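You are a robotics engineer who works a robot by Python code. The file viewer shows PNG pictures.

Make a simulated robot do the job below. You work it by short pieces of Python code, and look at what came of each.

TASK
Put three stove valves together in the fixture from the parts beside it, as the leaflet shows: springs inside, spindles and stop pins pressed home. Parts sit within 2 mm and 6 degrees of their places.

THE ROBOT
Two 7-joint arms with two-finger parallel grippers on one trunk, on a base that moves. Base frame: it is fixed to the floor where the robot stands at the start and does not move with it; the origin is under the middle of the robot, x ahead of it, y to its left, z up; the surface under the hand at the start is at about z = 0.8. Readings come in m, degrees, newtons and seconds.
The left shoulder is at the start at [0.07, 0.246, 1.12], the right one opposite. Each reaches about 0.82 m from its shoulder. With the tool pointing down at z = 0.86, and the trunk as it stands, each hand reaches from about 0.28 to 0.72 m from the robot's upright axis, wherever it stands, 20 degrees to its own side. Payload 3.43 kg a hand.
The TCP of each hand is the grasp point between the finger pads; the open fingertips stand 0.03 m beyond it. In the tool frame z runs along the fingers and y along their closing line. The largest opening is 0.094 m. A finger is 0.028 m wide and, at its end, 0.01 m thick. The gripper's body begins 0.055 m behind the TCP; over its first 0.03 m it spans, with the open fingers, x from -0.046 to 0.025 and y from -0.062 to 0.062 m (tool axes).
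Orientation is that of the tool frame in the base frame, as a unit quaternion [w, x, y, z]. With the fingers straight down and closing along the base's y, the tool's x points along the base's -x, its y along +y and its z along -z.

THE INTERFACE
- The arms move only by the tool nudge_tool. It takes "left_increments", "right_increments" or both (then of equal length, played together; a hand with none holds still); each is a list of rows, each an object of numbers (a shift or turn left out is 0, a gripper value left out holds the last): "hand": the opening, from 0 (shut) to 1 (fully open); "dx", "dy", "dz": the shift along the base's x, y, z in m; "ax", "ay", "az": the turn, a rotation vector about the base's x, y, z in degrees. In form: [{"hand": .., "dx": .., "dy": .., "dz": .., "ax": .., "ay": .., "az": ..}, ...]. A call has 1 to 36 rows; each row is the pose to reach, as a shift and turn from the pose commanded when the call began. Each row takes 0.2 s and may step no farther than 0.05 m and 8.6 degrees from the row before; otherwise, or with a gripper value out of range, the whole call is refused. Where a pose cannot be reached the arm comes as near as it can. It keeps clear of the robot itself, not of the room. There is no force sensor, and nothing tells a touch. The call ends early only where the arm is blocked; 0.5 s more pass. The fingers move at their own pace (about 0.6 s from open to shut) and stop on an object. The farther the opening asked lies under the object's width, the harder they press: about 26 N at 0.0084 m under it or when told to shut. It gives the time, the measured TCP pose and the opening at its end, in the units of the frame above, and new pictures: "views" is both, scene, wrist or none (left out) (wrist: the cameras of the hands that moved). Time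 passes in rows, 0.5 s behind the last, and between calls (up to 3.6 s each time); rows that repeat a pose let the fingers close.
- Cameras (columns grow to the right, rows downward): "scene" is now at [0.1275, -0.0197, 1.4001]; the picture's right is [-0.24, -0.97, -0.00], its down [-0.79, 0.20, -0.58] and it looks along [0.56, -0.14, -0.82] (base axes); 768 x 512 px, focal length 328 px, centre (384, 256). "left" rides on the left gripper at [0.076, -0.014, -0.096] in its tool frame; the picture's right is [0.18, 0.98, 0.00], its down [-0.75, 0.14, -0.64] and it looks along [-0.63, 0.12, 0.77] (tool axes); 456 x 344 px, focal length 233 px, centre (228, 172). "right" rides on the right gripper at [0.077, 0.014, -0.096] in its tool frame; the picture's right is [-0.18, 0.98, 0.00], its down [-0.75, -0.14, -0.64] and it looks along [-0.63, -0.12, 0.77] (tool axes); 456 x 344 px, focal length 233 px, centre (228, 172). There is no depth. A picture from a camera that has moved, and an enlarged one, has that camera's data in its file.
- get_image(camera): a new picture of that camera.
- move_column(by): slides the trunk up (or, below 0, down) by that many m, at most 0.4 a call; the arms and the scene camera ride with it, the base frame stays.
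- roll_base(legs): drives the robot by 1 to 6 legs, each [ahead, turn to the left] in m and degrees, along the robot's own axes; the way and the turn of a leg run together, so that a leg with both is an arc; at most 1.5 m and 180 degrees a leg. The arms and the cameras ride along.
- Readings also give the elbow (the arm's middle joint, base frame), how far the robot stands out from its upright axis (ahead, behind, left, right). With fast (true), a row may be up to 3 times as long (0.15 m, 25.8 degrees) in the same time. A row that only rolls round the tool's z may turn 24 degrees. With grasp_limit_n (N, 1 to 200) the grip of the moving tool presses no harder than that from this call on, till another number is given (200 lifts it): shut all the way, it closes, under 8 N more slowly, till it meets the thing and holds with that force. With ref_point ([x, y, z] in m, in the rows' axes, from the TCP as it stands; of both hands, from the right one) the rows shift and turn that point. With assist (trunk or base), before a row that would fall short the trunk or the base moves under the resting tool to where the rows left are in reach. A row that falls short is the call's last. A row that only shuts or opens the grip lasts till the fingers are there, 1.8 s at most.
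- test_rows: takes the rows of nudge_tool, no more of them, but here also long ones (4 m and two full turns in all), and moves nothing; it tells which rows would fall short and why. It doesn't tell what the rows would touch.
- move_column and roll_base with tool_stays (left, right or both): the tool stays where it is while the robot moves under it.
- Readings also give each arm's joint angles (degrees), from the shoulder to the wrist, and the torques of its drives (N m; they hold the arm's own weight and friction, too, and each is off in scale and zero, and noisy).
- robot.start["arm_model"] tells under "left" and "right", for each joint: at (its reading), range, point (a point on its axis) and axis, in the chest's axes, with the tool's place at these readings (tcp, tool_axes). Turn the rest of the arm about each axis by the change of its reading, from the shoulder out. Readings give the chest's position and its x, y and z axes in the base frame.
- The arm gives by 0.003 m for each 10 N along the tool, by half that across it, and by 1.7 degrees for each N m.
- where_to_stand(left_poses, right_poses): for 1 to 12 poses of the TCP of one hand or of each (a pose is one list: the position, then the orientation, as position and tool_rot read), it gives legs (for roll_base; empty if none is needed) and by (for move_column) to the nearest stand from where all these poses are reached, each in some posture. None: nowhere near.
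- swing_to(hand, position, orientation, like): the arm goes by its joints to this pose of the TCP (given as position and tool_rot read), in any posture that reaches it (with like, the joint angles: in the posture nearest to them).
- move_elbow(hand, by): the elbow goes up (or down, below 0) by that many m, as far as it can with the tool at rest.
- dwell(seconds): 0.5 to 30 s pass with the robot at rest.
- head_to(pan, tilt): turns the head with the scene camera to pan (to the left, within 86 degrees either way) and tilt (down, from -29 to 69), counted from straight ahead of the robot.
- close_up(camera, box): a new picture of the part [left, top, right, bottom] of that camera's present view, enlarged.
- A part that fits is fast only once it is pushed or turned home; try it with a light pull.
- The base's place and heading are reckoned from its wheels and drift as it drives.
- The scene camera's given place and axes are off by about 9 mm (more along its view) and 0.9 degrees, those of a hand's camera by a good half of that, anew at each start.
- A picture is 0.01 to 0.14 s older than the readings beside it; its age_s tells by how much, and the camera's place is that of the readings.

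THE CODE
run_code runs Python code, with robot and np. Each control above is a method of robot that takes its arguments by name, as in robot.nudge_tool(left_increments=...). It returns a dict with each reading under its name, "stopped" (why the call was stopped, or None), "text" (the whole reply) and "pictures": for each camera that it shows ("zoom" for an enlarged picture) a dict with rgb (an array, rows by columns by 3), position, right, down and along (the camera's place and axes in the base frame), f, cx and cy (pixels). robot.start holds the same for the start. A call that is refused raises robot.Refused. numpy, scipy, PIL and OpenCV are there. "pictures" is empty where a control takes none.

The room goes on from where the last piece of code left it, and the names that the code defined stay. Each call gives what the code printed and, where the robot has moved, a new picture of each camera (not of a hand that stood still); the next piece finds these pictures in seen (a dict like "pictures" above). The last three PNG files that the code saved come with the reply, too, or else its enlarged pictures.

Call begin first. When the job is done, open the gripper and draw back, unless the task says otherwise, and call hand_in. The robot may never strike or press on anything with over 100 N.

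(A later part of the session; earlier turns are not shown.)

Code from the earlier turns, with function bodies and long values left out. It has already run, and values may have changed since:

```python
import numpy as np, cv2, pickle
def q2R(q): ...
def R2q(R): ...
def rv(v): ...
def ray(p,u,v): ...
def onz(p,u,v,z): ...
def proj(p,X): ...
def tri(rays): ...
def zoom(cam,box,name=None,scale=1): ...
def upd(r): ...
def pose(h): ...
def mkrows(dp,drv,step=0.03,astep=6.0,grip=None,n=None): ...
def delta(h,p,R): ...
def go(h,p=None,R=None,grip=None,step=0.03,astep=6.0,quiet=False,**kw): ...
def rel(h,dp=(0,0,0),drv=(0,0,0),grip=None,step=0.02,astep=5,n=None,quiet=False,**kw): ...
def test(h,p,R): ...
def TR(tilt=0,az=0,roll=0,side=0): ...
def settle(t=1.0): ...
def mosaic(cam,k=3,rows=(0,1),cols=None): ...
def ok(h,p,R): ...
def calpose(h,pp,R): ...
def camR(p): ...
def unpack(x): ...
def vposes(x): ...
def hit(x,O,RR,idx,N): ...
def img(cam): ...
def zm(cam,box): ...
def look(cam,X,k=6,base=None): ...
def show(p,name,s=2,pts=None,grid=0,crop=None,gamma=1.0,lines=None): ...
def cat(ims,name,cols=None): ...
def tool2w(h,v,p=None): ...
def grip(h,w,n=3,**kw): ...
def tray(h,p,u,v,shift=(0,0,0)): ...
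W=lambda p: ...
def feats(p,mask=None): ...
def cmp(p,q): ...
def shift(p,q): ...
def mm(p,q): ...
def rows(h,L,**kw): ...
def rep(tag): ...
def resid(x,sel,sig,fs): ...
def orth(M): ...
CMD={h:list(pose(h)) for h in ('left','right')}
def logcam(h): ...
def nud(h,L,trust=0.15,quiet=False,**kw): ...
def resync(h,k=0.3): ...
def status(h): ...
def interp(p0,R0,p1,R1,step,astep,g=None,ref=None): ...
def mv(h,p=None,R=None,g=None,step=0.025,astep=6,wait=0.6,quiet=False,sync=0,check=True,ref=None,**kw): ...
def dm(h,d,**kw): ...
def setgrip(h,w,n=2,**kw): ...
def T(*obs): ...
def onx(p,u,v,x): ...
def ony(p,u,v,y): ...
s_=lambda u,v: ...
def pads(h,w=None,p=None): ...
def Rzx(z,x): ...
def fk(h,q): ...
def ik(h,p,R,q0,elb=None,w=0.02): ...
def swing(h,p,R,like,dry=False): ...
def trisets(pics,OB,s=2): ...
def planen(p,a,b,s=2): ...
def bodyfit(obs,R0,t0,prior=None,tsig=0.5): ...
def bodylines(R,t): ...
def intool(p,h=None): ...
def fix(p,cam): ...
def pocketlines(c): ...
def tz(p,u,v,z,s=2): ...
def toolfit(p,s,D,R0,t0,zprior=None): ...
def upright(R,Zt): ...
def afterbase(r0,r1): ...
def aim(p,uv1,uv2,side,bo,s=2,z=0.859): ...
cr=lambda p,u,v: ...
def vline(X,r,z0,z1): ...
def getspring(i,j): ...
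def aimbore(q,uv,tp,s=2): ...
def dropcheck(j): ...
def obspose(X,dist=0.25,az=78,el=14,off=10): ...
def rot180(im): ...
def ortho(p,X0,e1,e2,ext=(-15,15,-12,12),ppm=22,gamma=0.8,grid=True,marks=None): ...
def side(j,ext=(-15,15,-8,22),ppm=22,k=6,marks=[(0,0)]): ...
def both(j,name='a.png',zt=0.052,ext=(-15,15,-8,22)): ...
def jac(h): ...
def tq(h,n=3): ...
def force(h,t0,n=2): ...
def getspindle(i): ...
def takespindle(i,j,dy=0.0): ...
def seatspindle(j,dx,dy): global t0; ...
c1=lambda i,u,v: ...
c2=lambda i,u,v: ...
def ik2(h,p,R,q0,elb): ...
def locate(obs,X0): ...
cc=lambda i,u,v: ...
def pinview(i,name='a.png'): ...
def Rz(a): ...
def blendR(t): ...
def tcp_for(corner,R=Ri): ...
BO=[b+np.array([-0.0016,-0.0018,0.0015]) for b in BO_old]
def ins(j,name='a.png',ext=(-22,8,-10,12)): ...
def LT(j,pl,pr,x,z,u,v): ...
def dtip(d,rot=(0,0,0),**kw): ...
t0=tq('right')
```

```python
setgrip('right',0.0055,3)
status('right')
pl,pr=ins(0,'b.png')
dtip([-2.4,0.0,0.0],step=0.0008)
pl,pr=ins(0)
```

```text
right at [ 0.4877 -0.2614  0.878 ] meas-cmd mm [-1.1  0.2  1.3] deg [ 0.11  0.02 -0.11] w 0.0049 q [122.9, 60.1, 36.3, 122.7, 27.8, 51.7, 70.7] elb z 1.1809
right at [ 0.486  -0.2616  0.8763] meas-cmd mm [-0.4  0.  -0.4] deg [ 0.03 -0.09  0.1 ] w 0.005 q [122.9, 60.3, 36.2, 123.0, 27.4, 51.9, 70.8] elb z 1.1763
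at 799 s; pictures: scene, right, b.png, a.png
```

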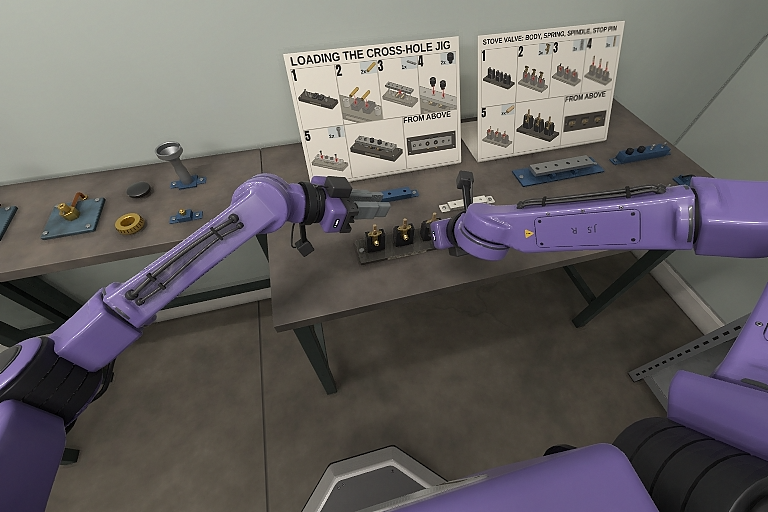

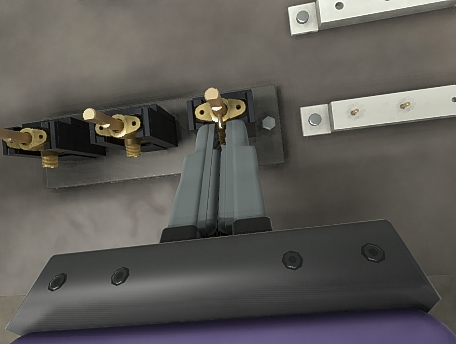

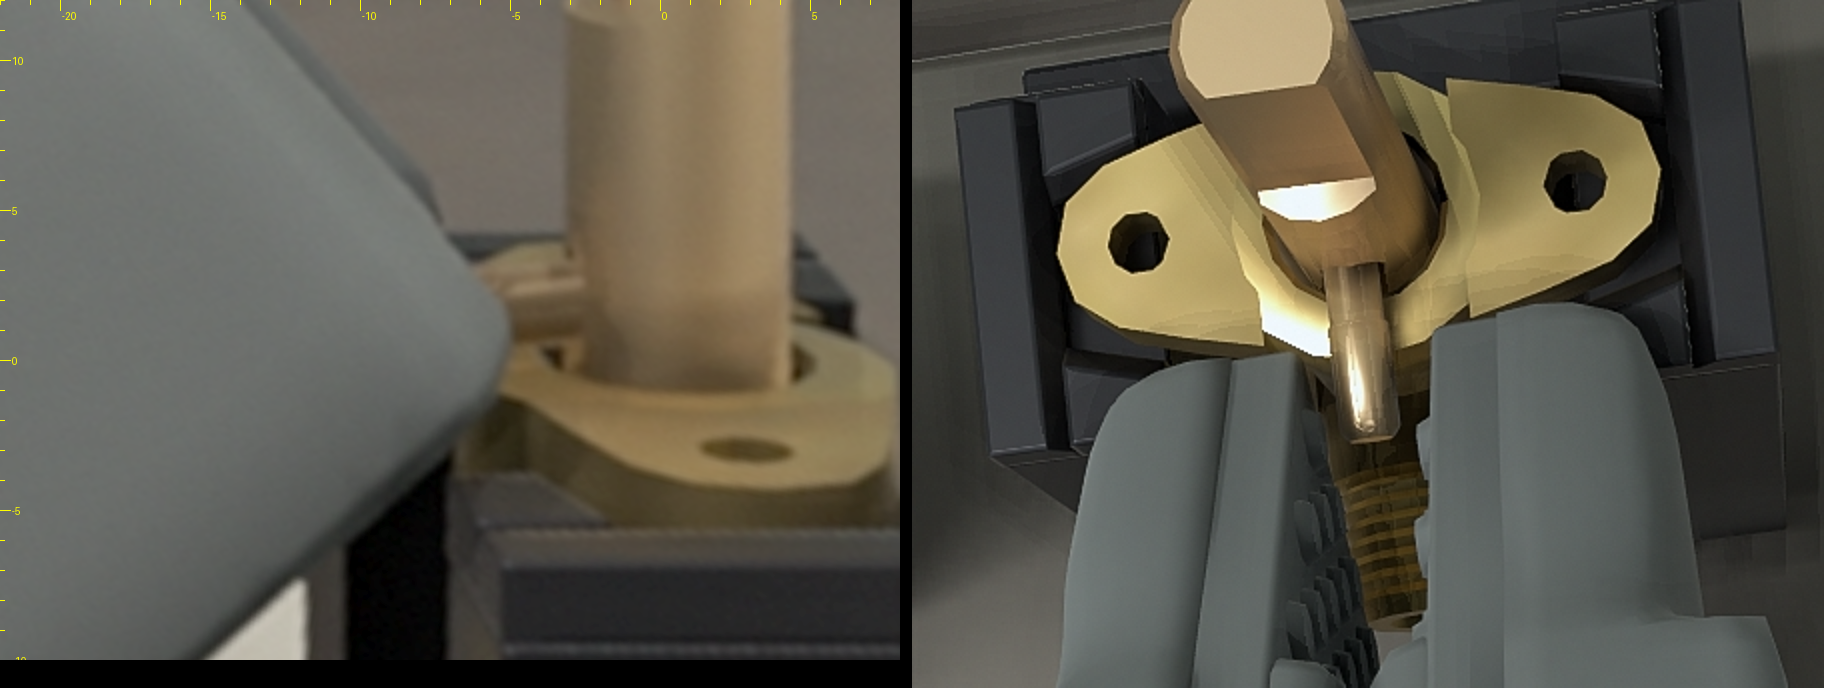

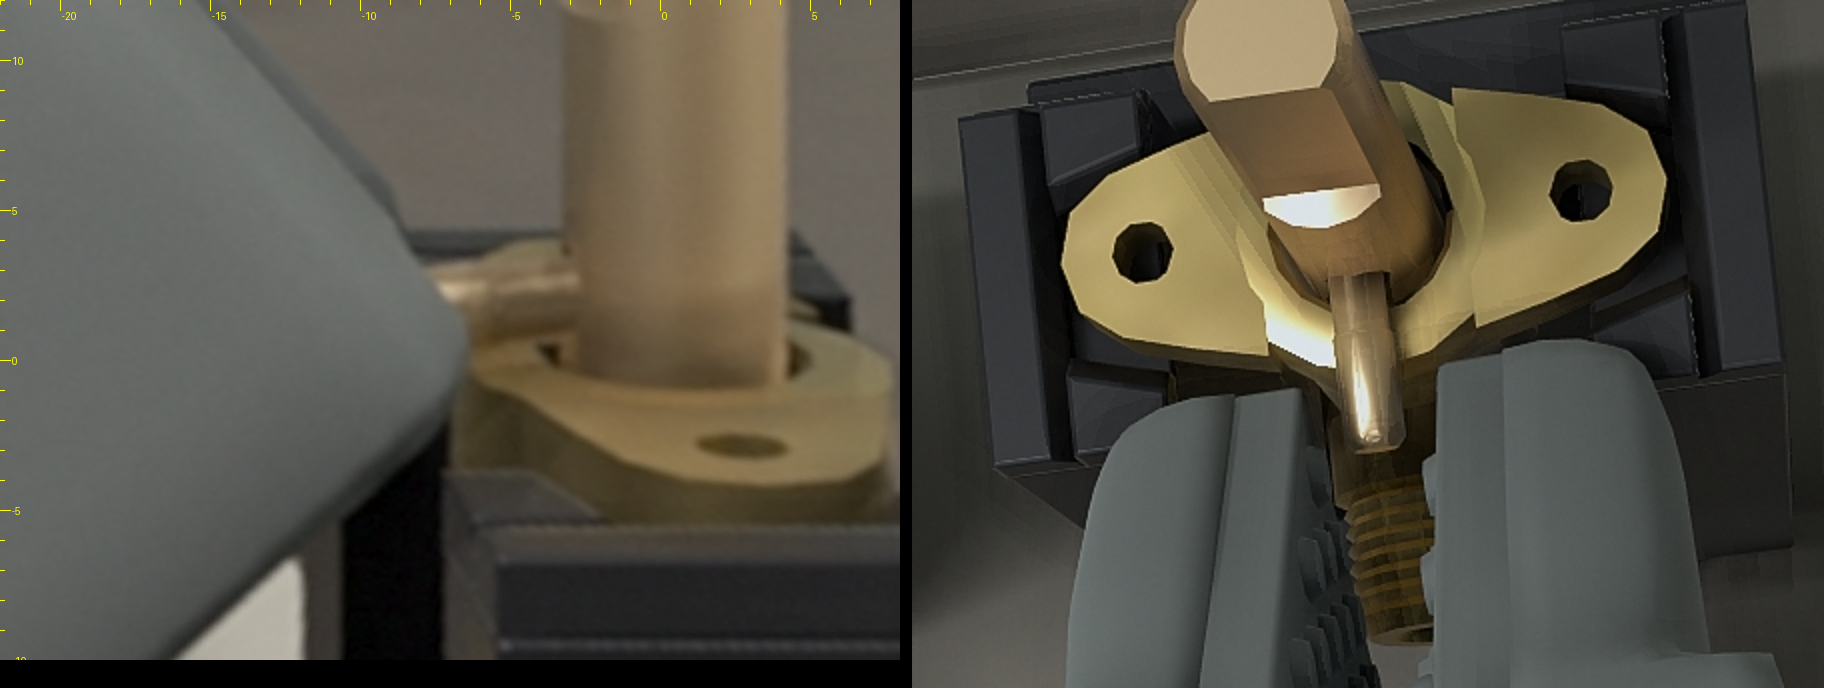

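```python
dtip([-1.2,-0.1,0.2],step=0.0008)
pl,pr=ins(0,'b.png')
```

```text
right at [ 0.486  -0.2612  0.876 ] meas-cmd mm [ 0.8  0.5 -0.9] deg [ 0.03 -0.09  0.1 ] w 0.005 q [123.0, 60.4, 36.2, 123.2, 27.3, 52.0, 70.9] elb z 1.1763
at 800 s; pictures: scene, b.png
```

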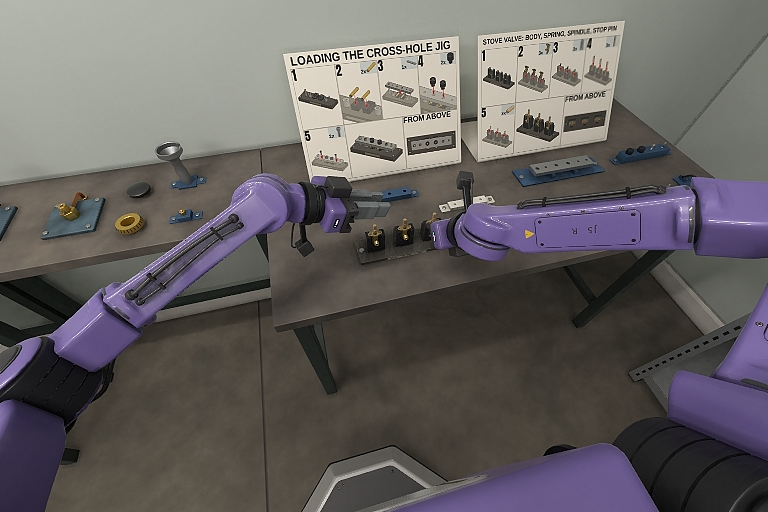

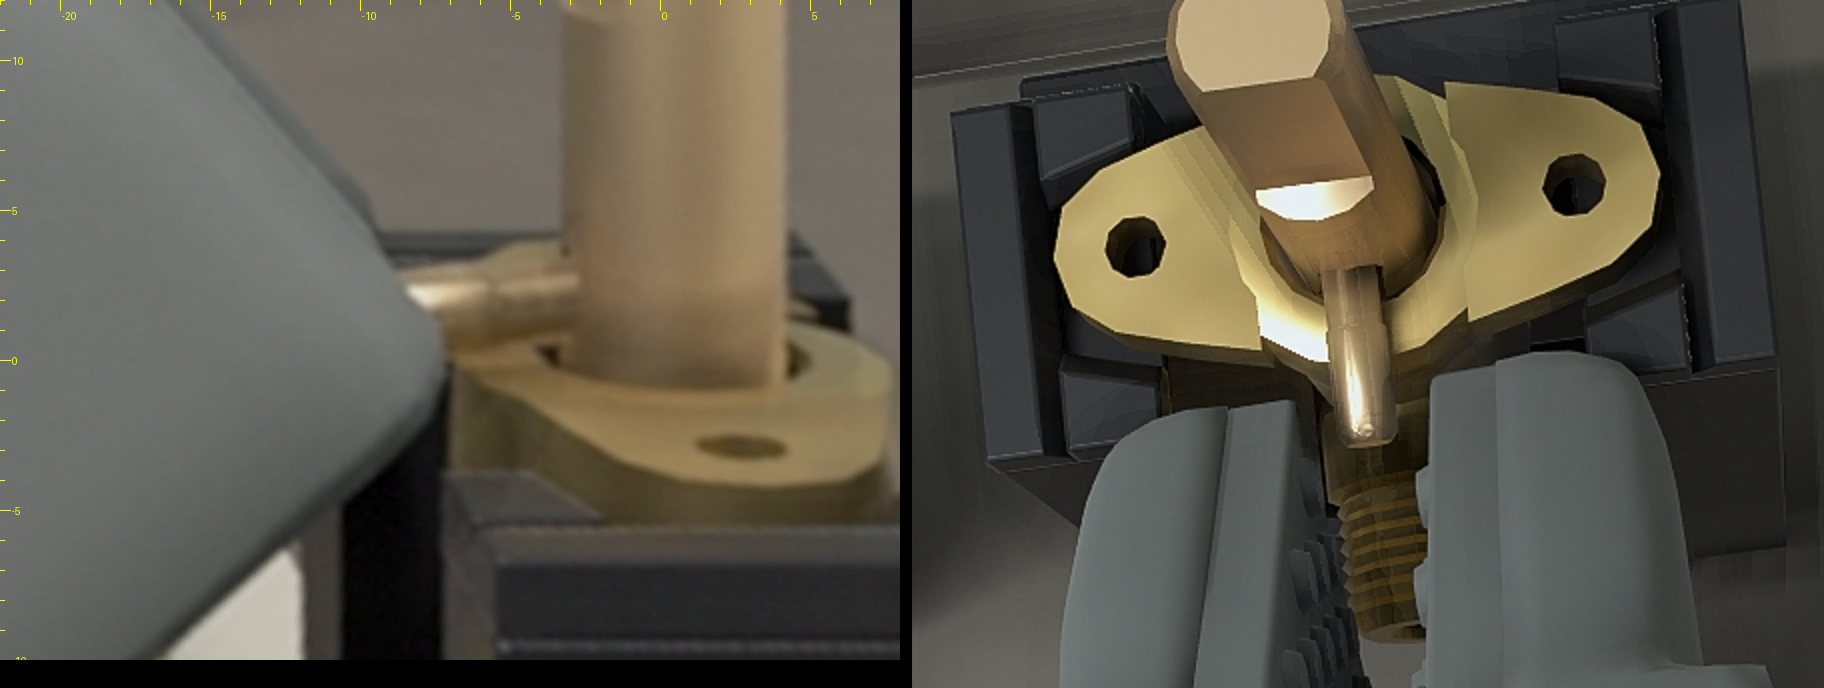

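```python
setgrip('right',0.0,4,grasp_limit_n=20)
status('right')
t0=tq('right')
pl,pr=ins(0,'b.png')
dtip([1.5,0,0.3],step=0.0005)
print(force('right',t0))
pl,pr=ins(0)
```

```text
right at [ 0.4845 -0.2608  0.8772] meas-cmd mm [-0.7  0.9  0.3] deg [ 0.03 -0.09  0.1 ] w 0.0001 q [123.1, 60.4, 36.2, 123.4, 27.3, 52.2, 70.8] elb z 1.1781
right at [ 0.4858 -0.2608  0.8783] meas-cmd mm [-0.9  0.9  1.1] deg [ 0.03 -0.09  0.1 ] w 0.0001 q [123.1, 60.4, 36.2, 123.2, 27.5, 52.0, 70.7] elb z 1.1781
[ 0.4 -0.3  0.2]
at 806 s; pictures: scene, right, b.png, a.png
```

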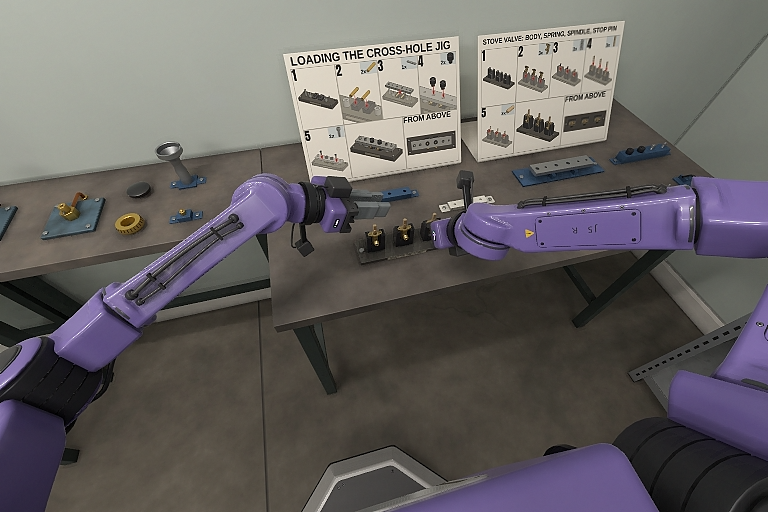

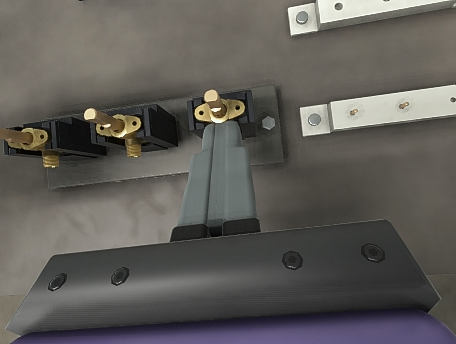

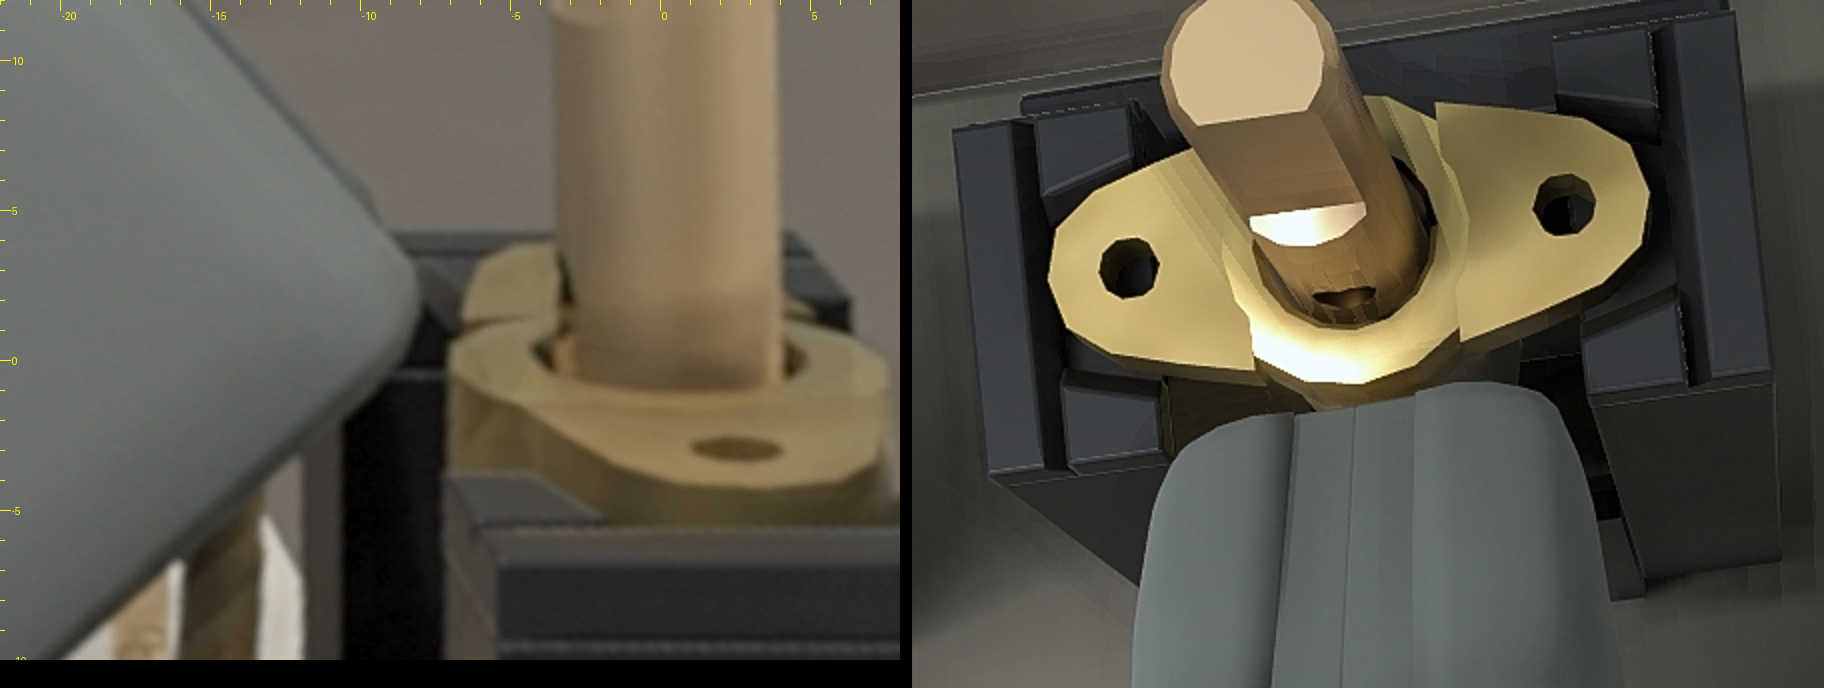

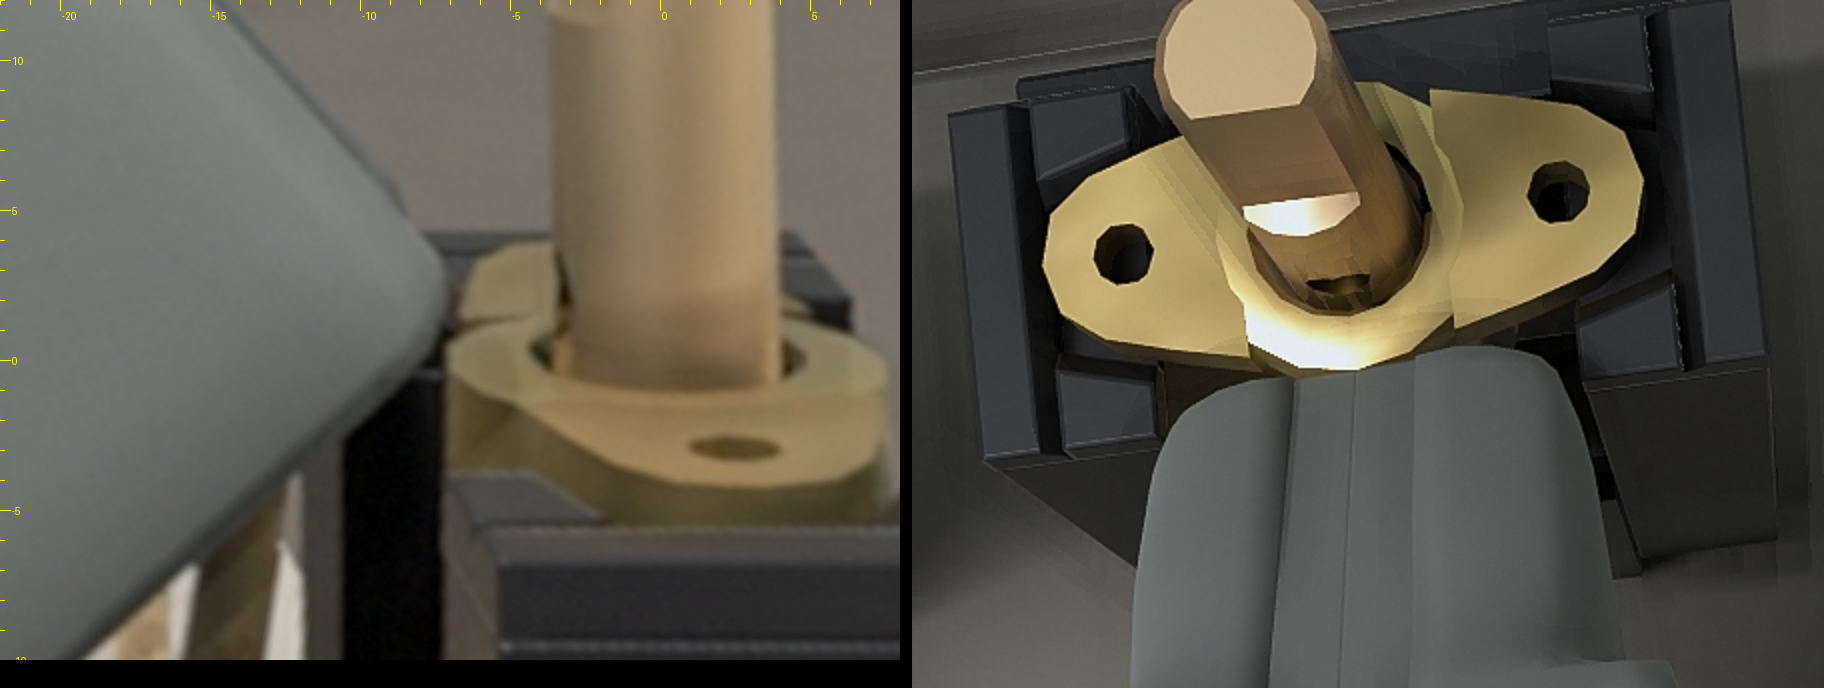

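```python
pl=look('left',BO[0]+[-0.014,0,-0.008],6)
a=ortho(pl,BO[0],np.array([1,0,0]),np.array([0,0,1]),ext=(-30,2,-24,4),ppm=28)
ps=look('scene',BO[0]+[-0.014,0,-0.008],6)
cat([a,show(ps,None,1.5)],'a.png')
```

```text
at 806 s; pictures: none, as the robot has not moved
```

View a.png

```text
The path a.png is not an absolute path, it should start with `/`. Maybe you meant /a.png?
```

```python
import os
print(os.getcwd(), os.listdir('.'))
pl=look('left',BO[0]+[-0.014,0,-0.008],6)
a=ortho(pl,BO[0],np.array([1,0,0]),np.array([0,0,1]),ext=(-30,2,-24,4),ppm=28)
a.save('c.png')
```

```text
/workdir/runs/start0 ['now.json', '.link', 'cal.pkl', '.new', 'a.png', '.mark', 'c.png', '.shown', 'printed.txt', 'pics', 'r0.png', 'b.png']
at 806 s; pictures: c.png
```

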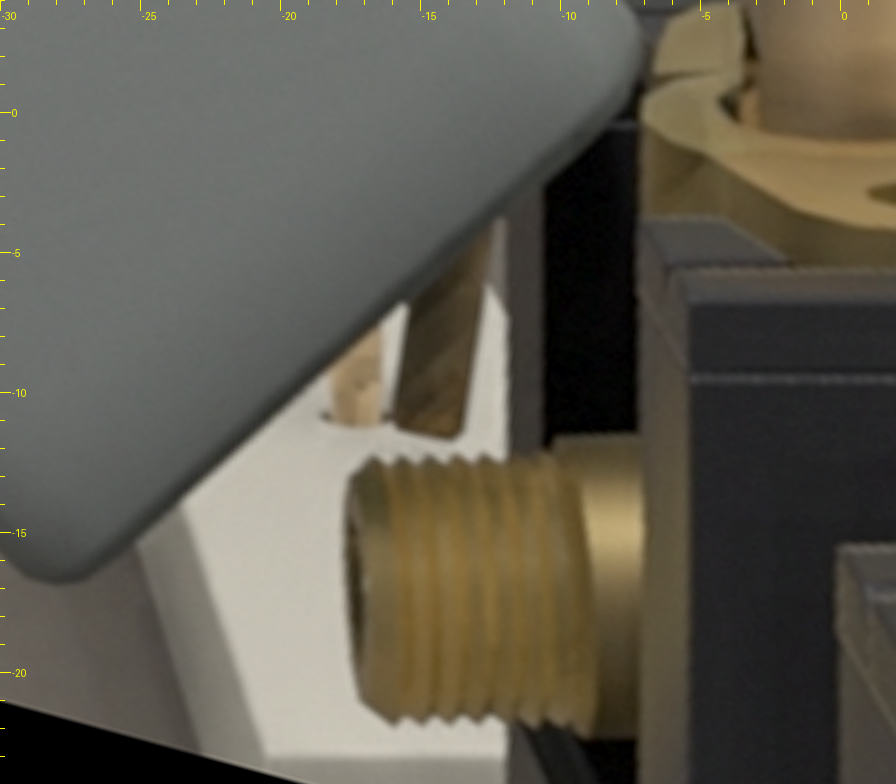

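```python
from PIL import Image
b=Image.open('b.png').crop((90,330,450,660)).resize((900,825),Image.BICUBIC)
pl=look('left',BO[0]+[-0.007,0,0.002],6)
a=ortho(pl,BO[0],np.array([1,0,0]),np.array([0,0,1]),ext=(-22,8,-10,12),ppm=30).crop((90,330,450,660)).resize((900,825),Image.BICUBIC)
def gam(im,g=0.7): return Image.fromarray((255*(np.asarray(im.convert('RGB'))/255.)**g).astype(np.uint8))
cat([gam(b),gam(a)],'d.png')
print(robot.get_image(camera='left').keys())
```

```text
dict_keys(['stopped', 'text', 'taken', 'pictures'])
at 806 s; pictures: d.png
```

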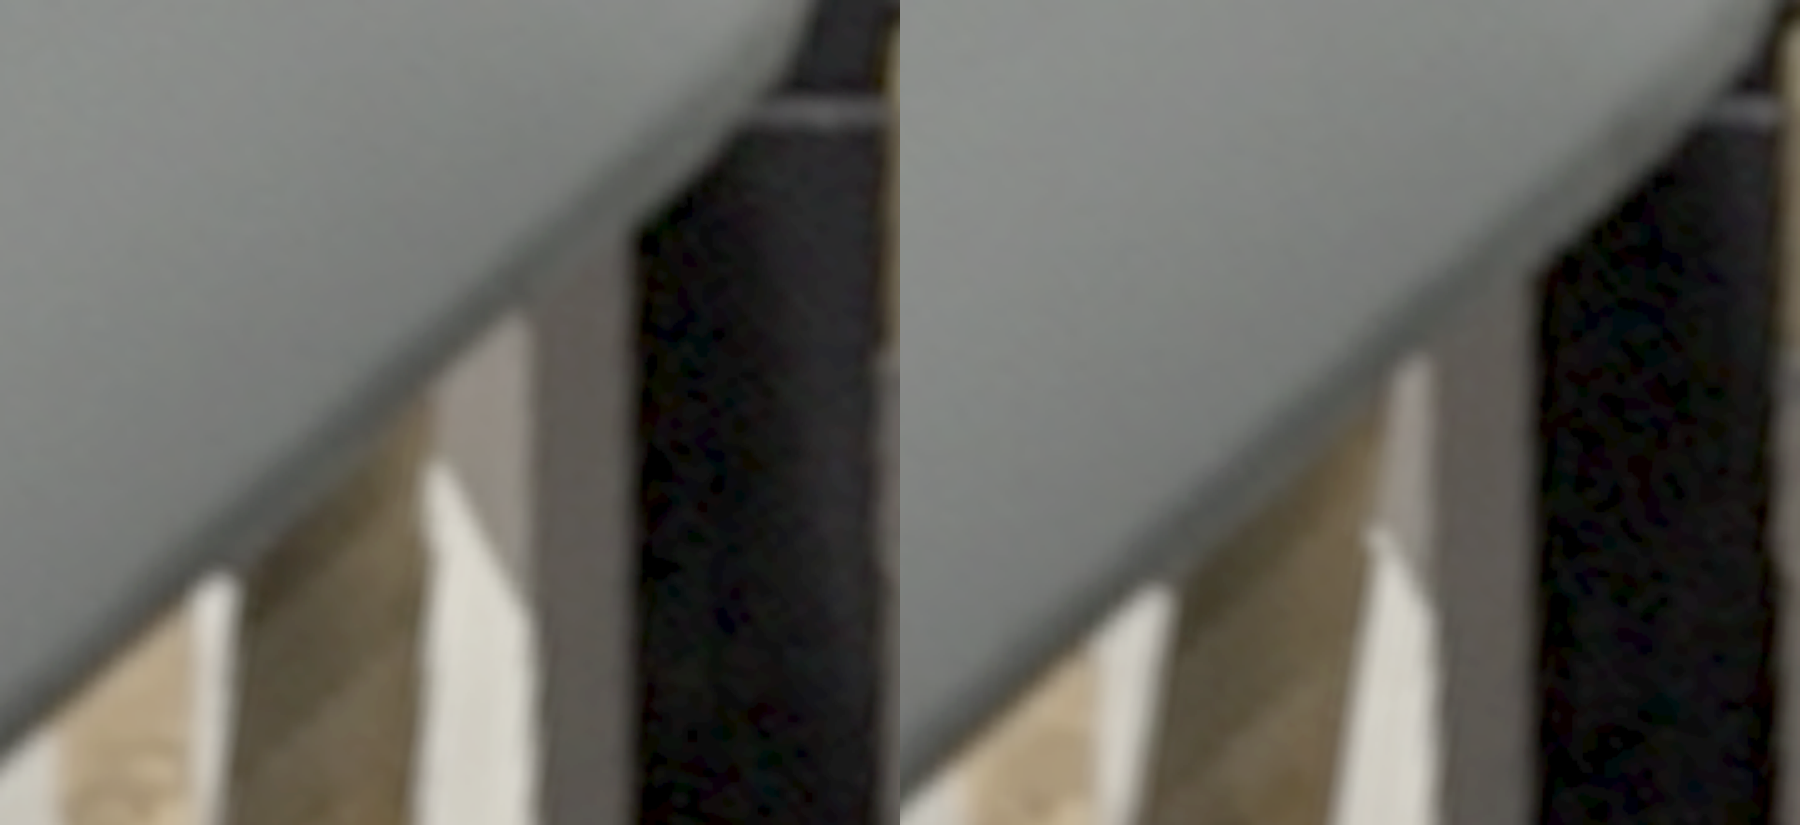

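```python
def low(name='e.png',j=0):
    pl=look('left',BO[j]+[-0.013,0,-0.005],6)
    a=ortho(pl,BO[j],np.array([1,0,0]),np.array([0,0,1]),ext=(-26,0,-17,7),ppm=32,gamma=0.7)
    pr=look('right',BO[j]+[-0.012,0,0.0],6)
    cat([a,show(pr,None,2)],name)
    return pl,pr
r=robot.nudge_tool(right_increments=[{'hand':0.0}]*4,grasp_limit_n=6)
print(r['text'][:600])
pl,pr=low()
```

```text
clock: 806.5
left_position: [0.5097, -0.1183, 0.9619]
left_tool_rot: [0.421, 0.529, 0.653, -0.342]
left_width: 0.0199
left_joint angles: [64.9, 20.5, 110.7, 85.5, -73.7, -44.0, -20.6]
left_joint torques: [15.43, 0.8, 8.19, 2.17, 0.33, 0.79, -0.02]
left_elbow: [0.2789, 0.3222, 1.0019]
right_position: [0.4858, -0.2609, 0.8783]
right_tool_rot: [-0.009, 0.933, 0.016, 0.359]
right_width: 0.0001
right_joint angles: [123.1, 60.4, 36.2, 123.2, 27.5, 52.0, 70.7]
right_joint torques: [16.05, -2.82, 8.17, -1.14, -0.56, -0.16, -0.01]
right_elbow: [0.1659, -0.4904, 1.1781]
right joints allow a turn about t
at 807 s; pictures: scene, e.png
```

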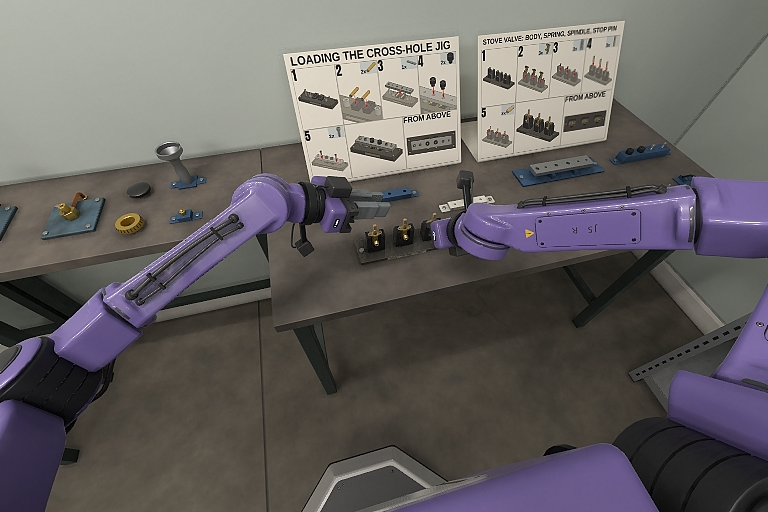

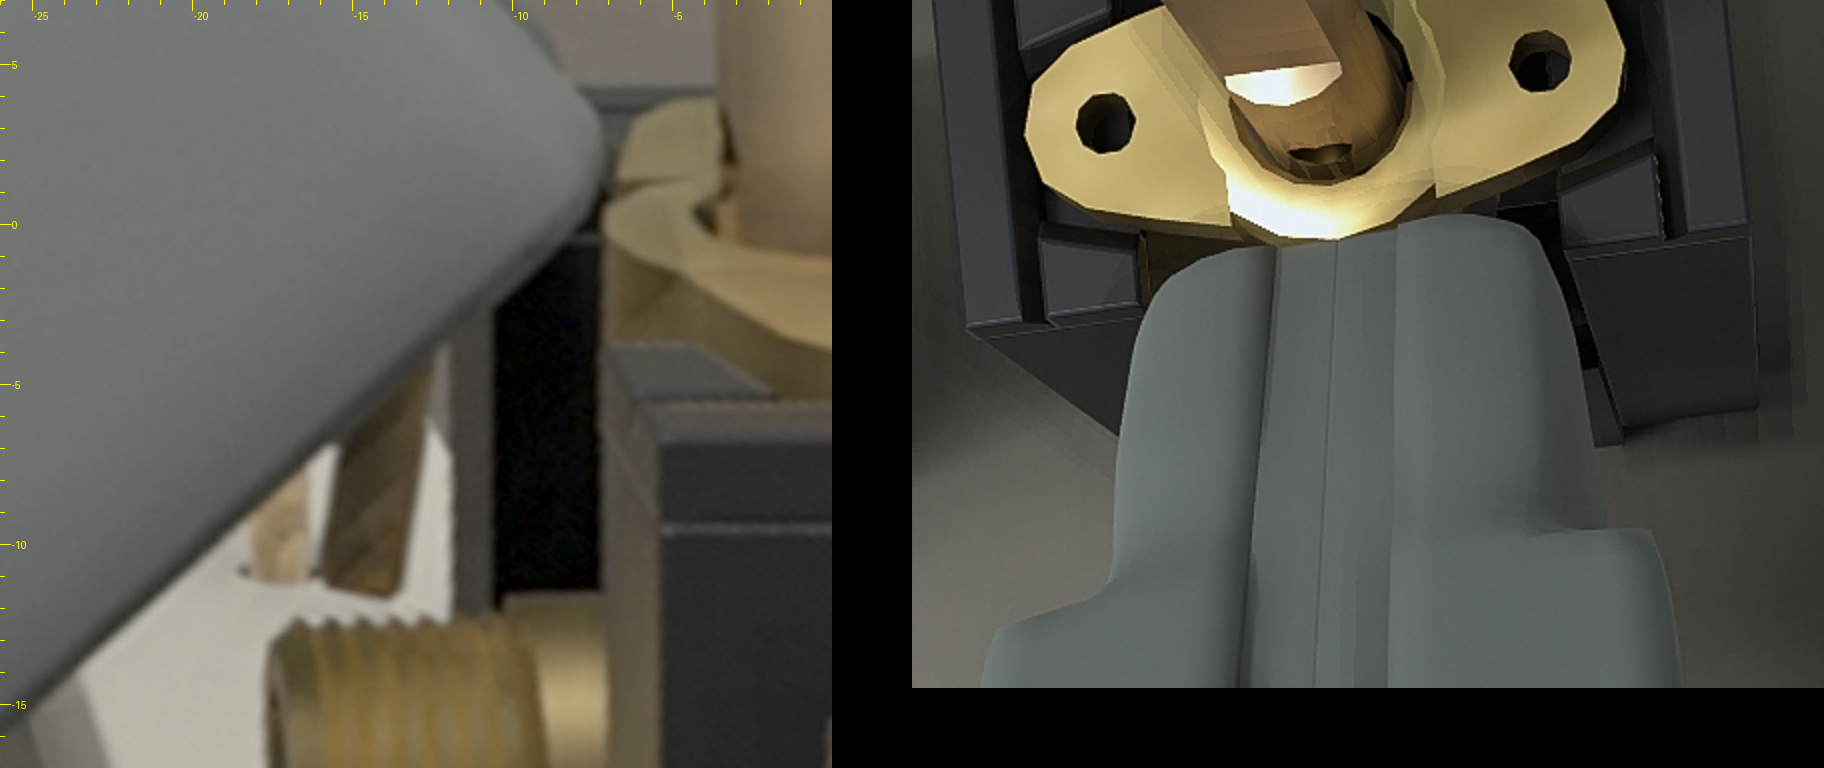

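```python
dtip([-1.1,0,-0.9],step=0.0005)
pl,pr=low()
```

```text
right at [ 0.4855 -0.2611  0.8779] meas-cmd mm [-0.1  0.6  1.6] deg [ 0.03 -0.2   0.1 ] w 0.0001 q [123.0, 60.4, 36.2, 123.2, 27.3, 52.0, 70.8] elb z 1.1772
at 808 s; pictures: scene, e.png
```

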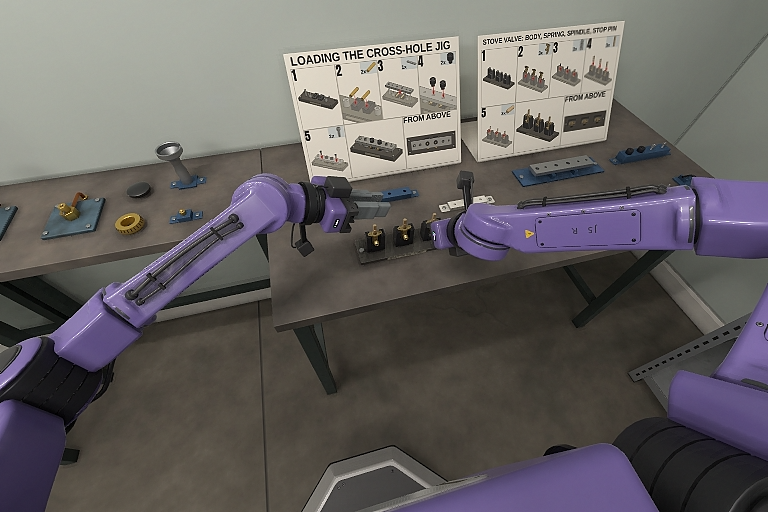

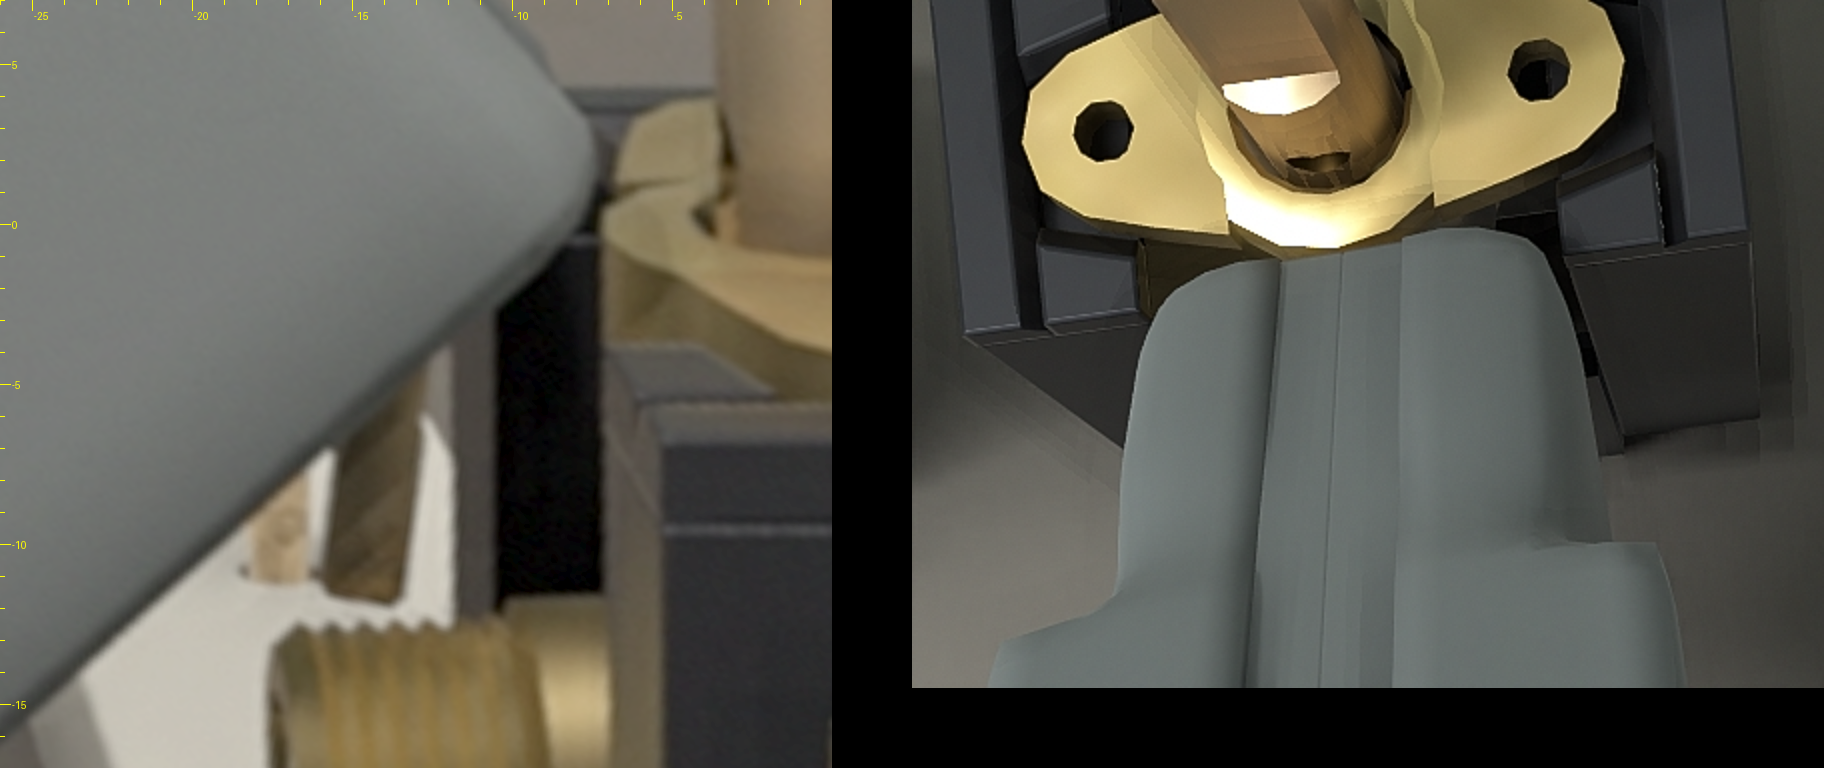

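```python
dtip([-1.0,0,-0.1],step=0.0005)
pl,pr=low()
```

```text
right at [ 0.4834 -0.2608  0.8776] meas-cmd mm [-1.2  0.9  1.4] deg [ 0.03 -0.09  0.1 ] w 0.0001 q [123.1, 60.6, 36.1, 123.4, 27.0, 52.2, 70.9] elb z 1.1767
at 810 s; pictures: scene, e.png
```

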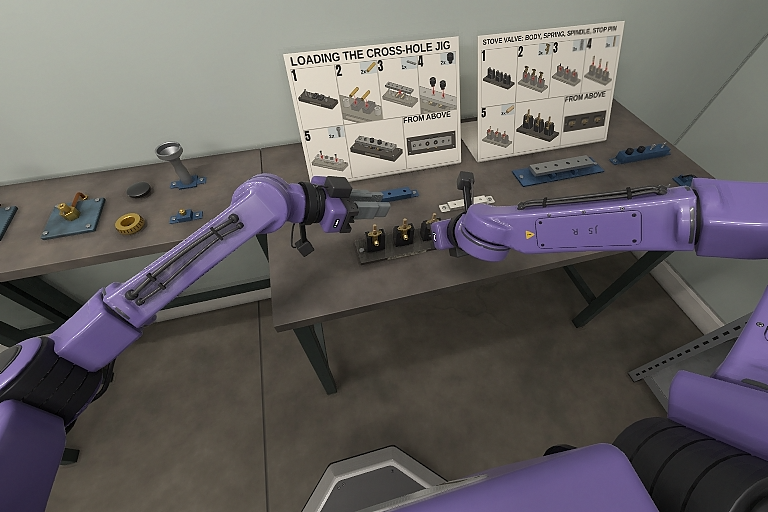

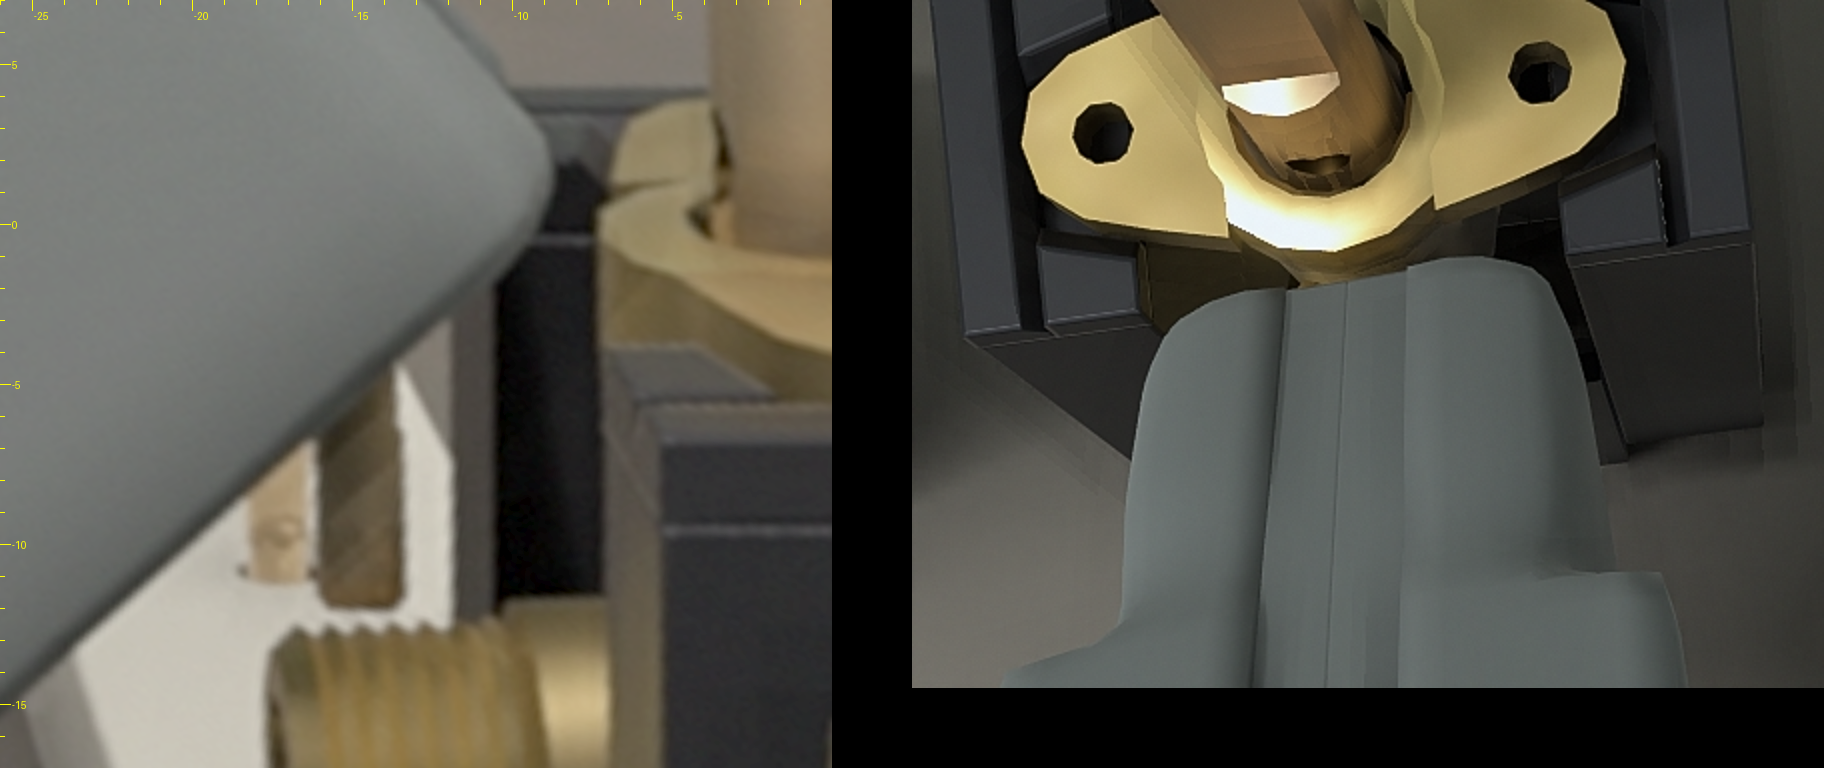

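```python
o=0.0032/0.094
rows=[dict(dz=-0.001,hand=0.0),dict(dx=-0.0007,dz=-0.0027,hand=o),dict(dx=-0.0015,dz=-0.0043,hand=o),dict(dx=-0.0015,dz=-0.0043,hand=o)]+[dict(dx=-0.0015,dz=-0.0043,hand=0.0)]*4
r=robot.nudge_tool(right_increments=rows,grasp_limit_n=6)
print(r['stopped'],r['right_width'],r['right_position'])
CMD['right'][0]=CMD['right'][0]+np.array([-0.0015,0,-0.0043])
pl,pr=low()
```

```text
None 0.0001 [0.4838, -0.2616, 0.8724]
at 812 s; pictures: scene, right, e.png
```

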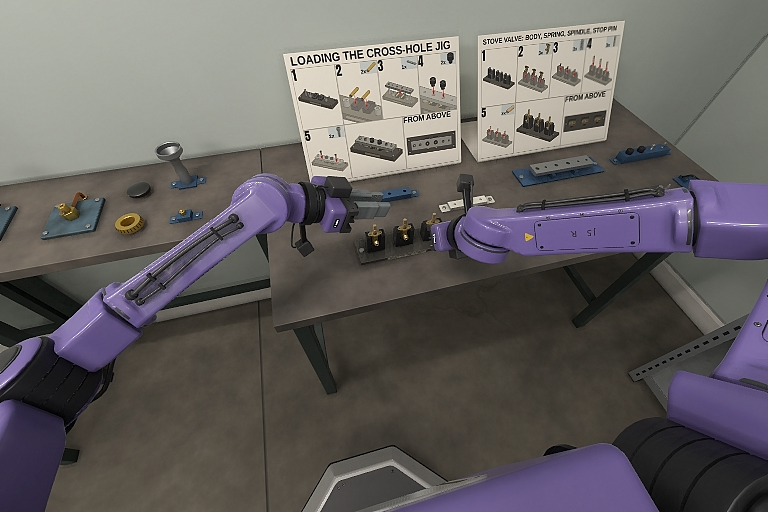

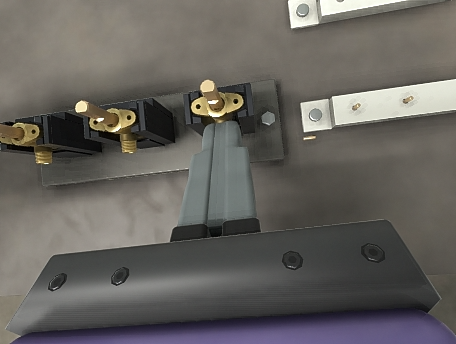

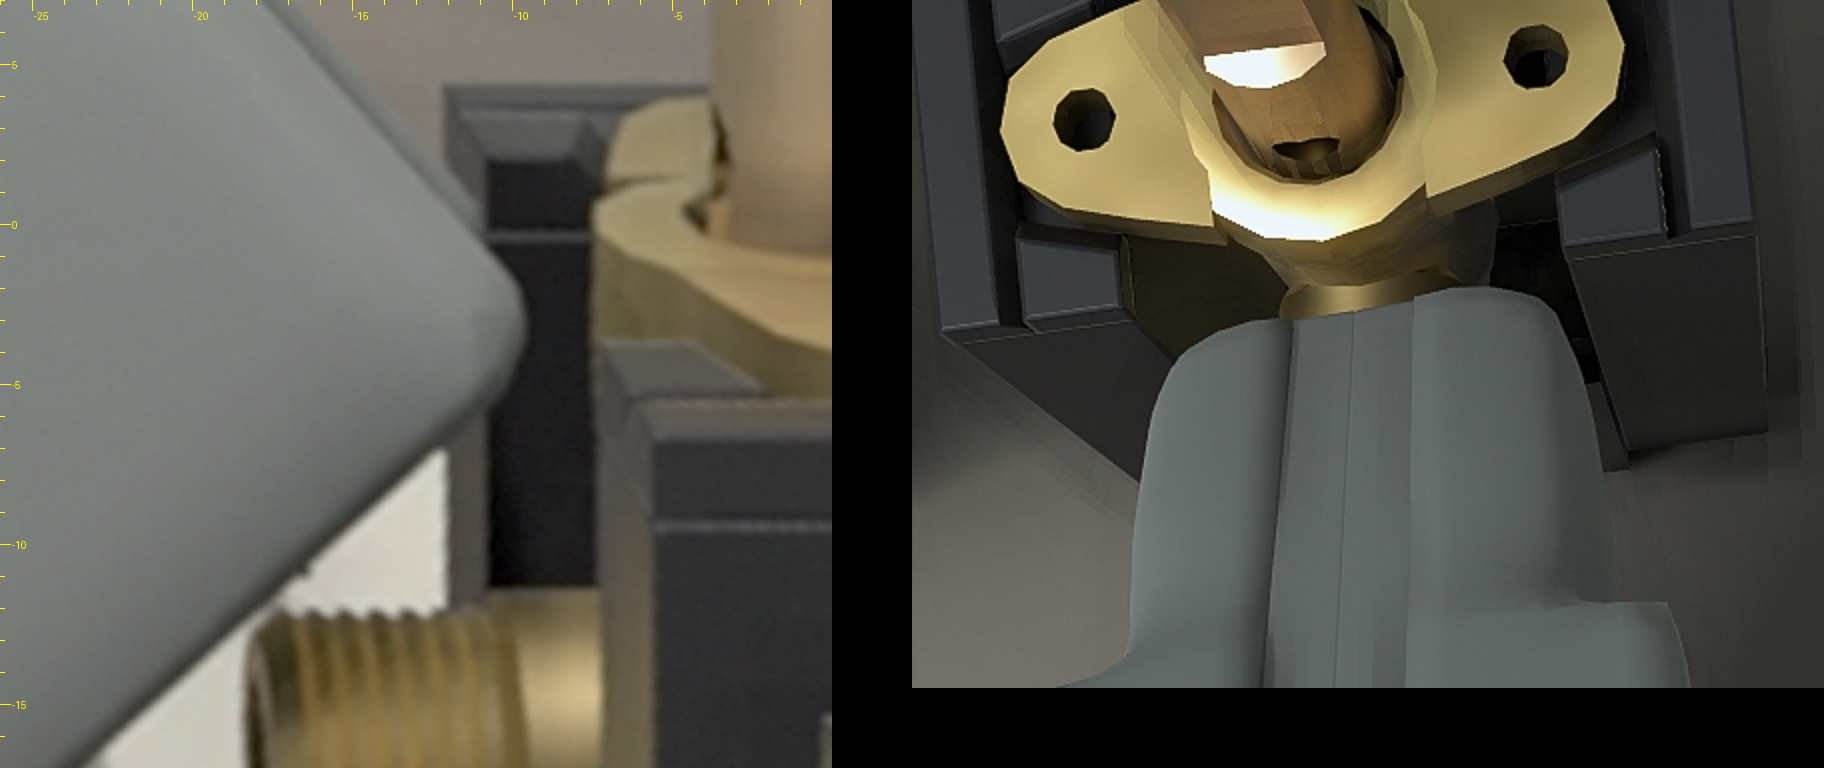

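```python
p1=img('right')
X=onz(p1,309,138,0.8015); print(X)
z1=look('right',X,6)
dm('right',[-15,0,25],step=0.01)
z2=look('right',X,6)
cat([show(z1,None,2),show(z2,None,2)],'a.png')
```

```text
[ 0.5075 -0.3215  0.8015]
right at [ 0.4687 -0.2617  0.8974] meas-cmd mm [0.6 0.  0.5] deg [ 0.   -0.09 -0.15] w 0.0001 q [128.3, 64.0, 34.5, 128.0, 28.8, 55.3, 67.1] elb z 1.1802
at 813 s; pictures: scene, right, a.png
```

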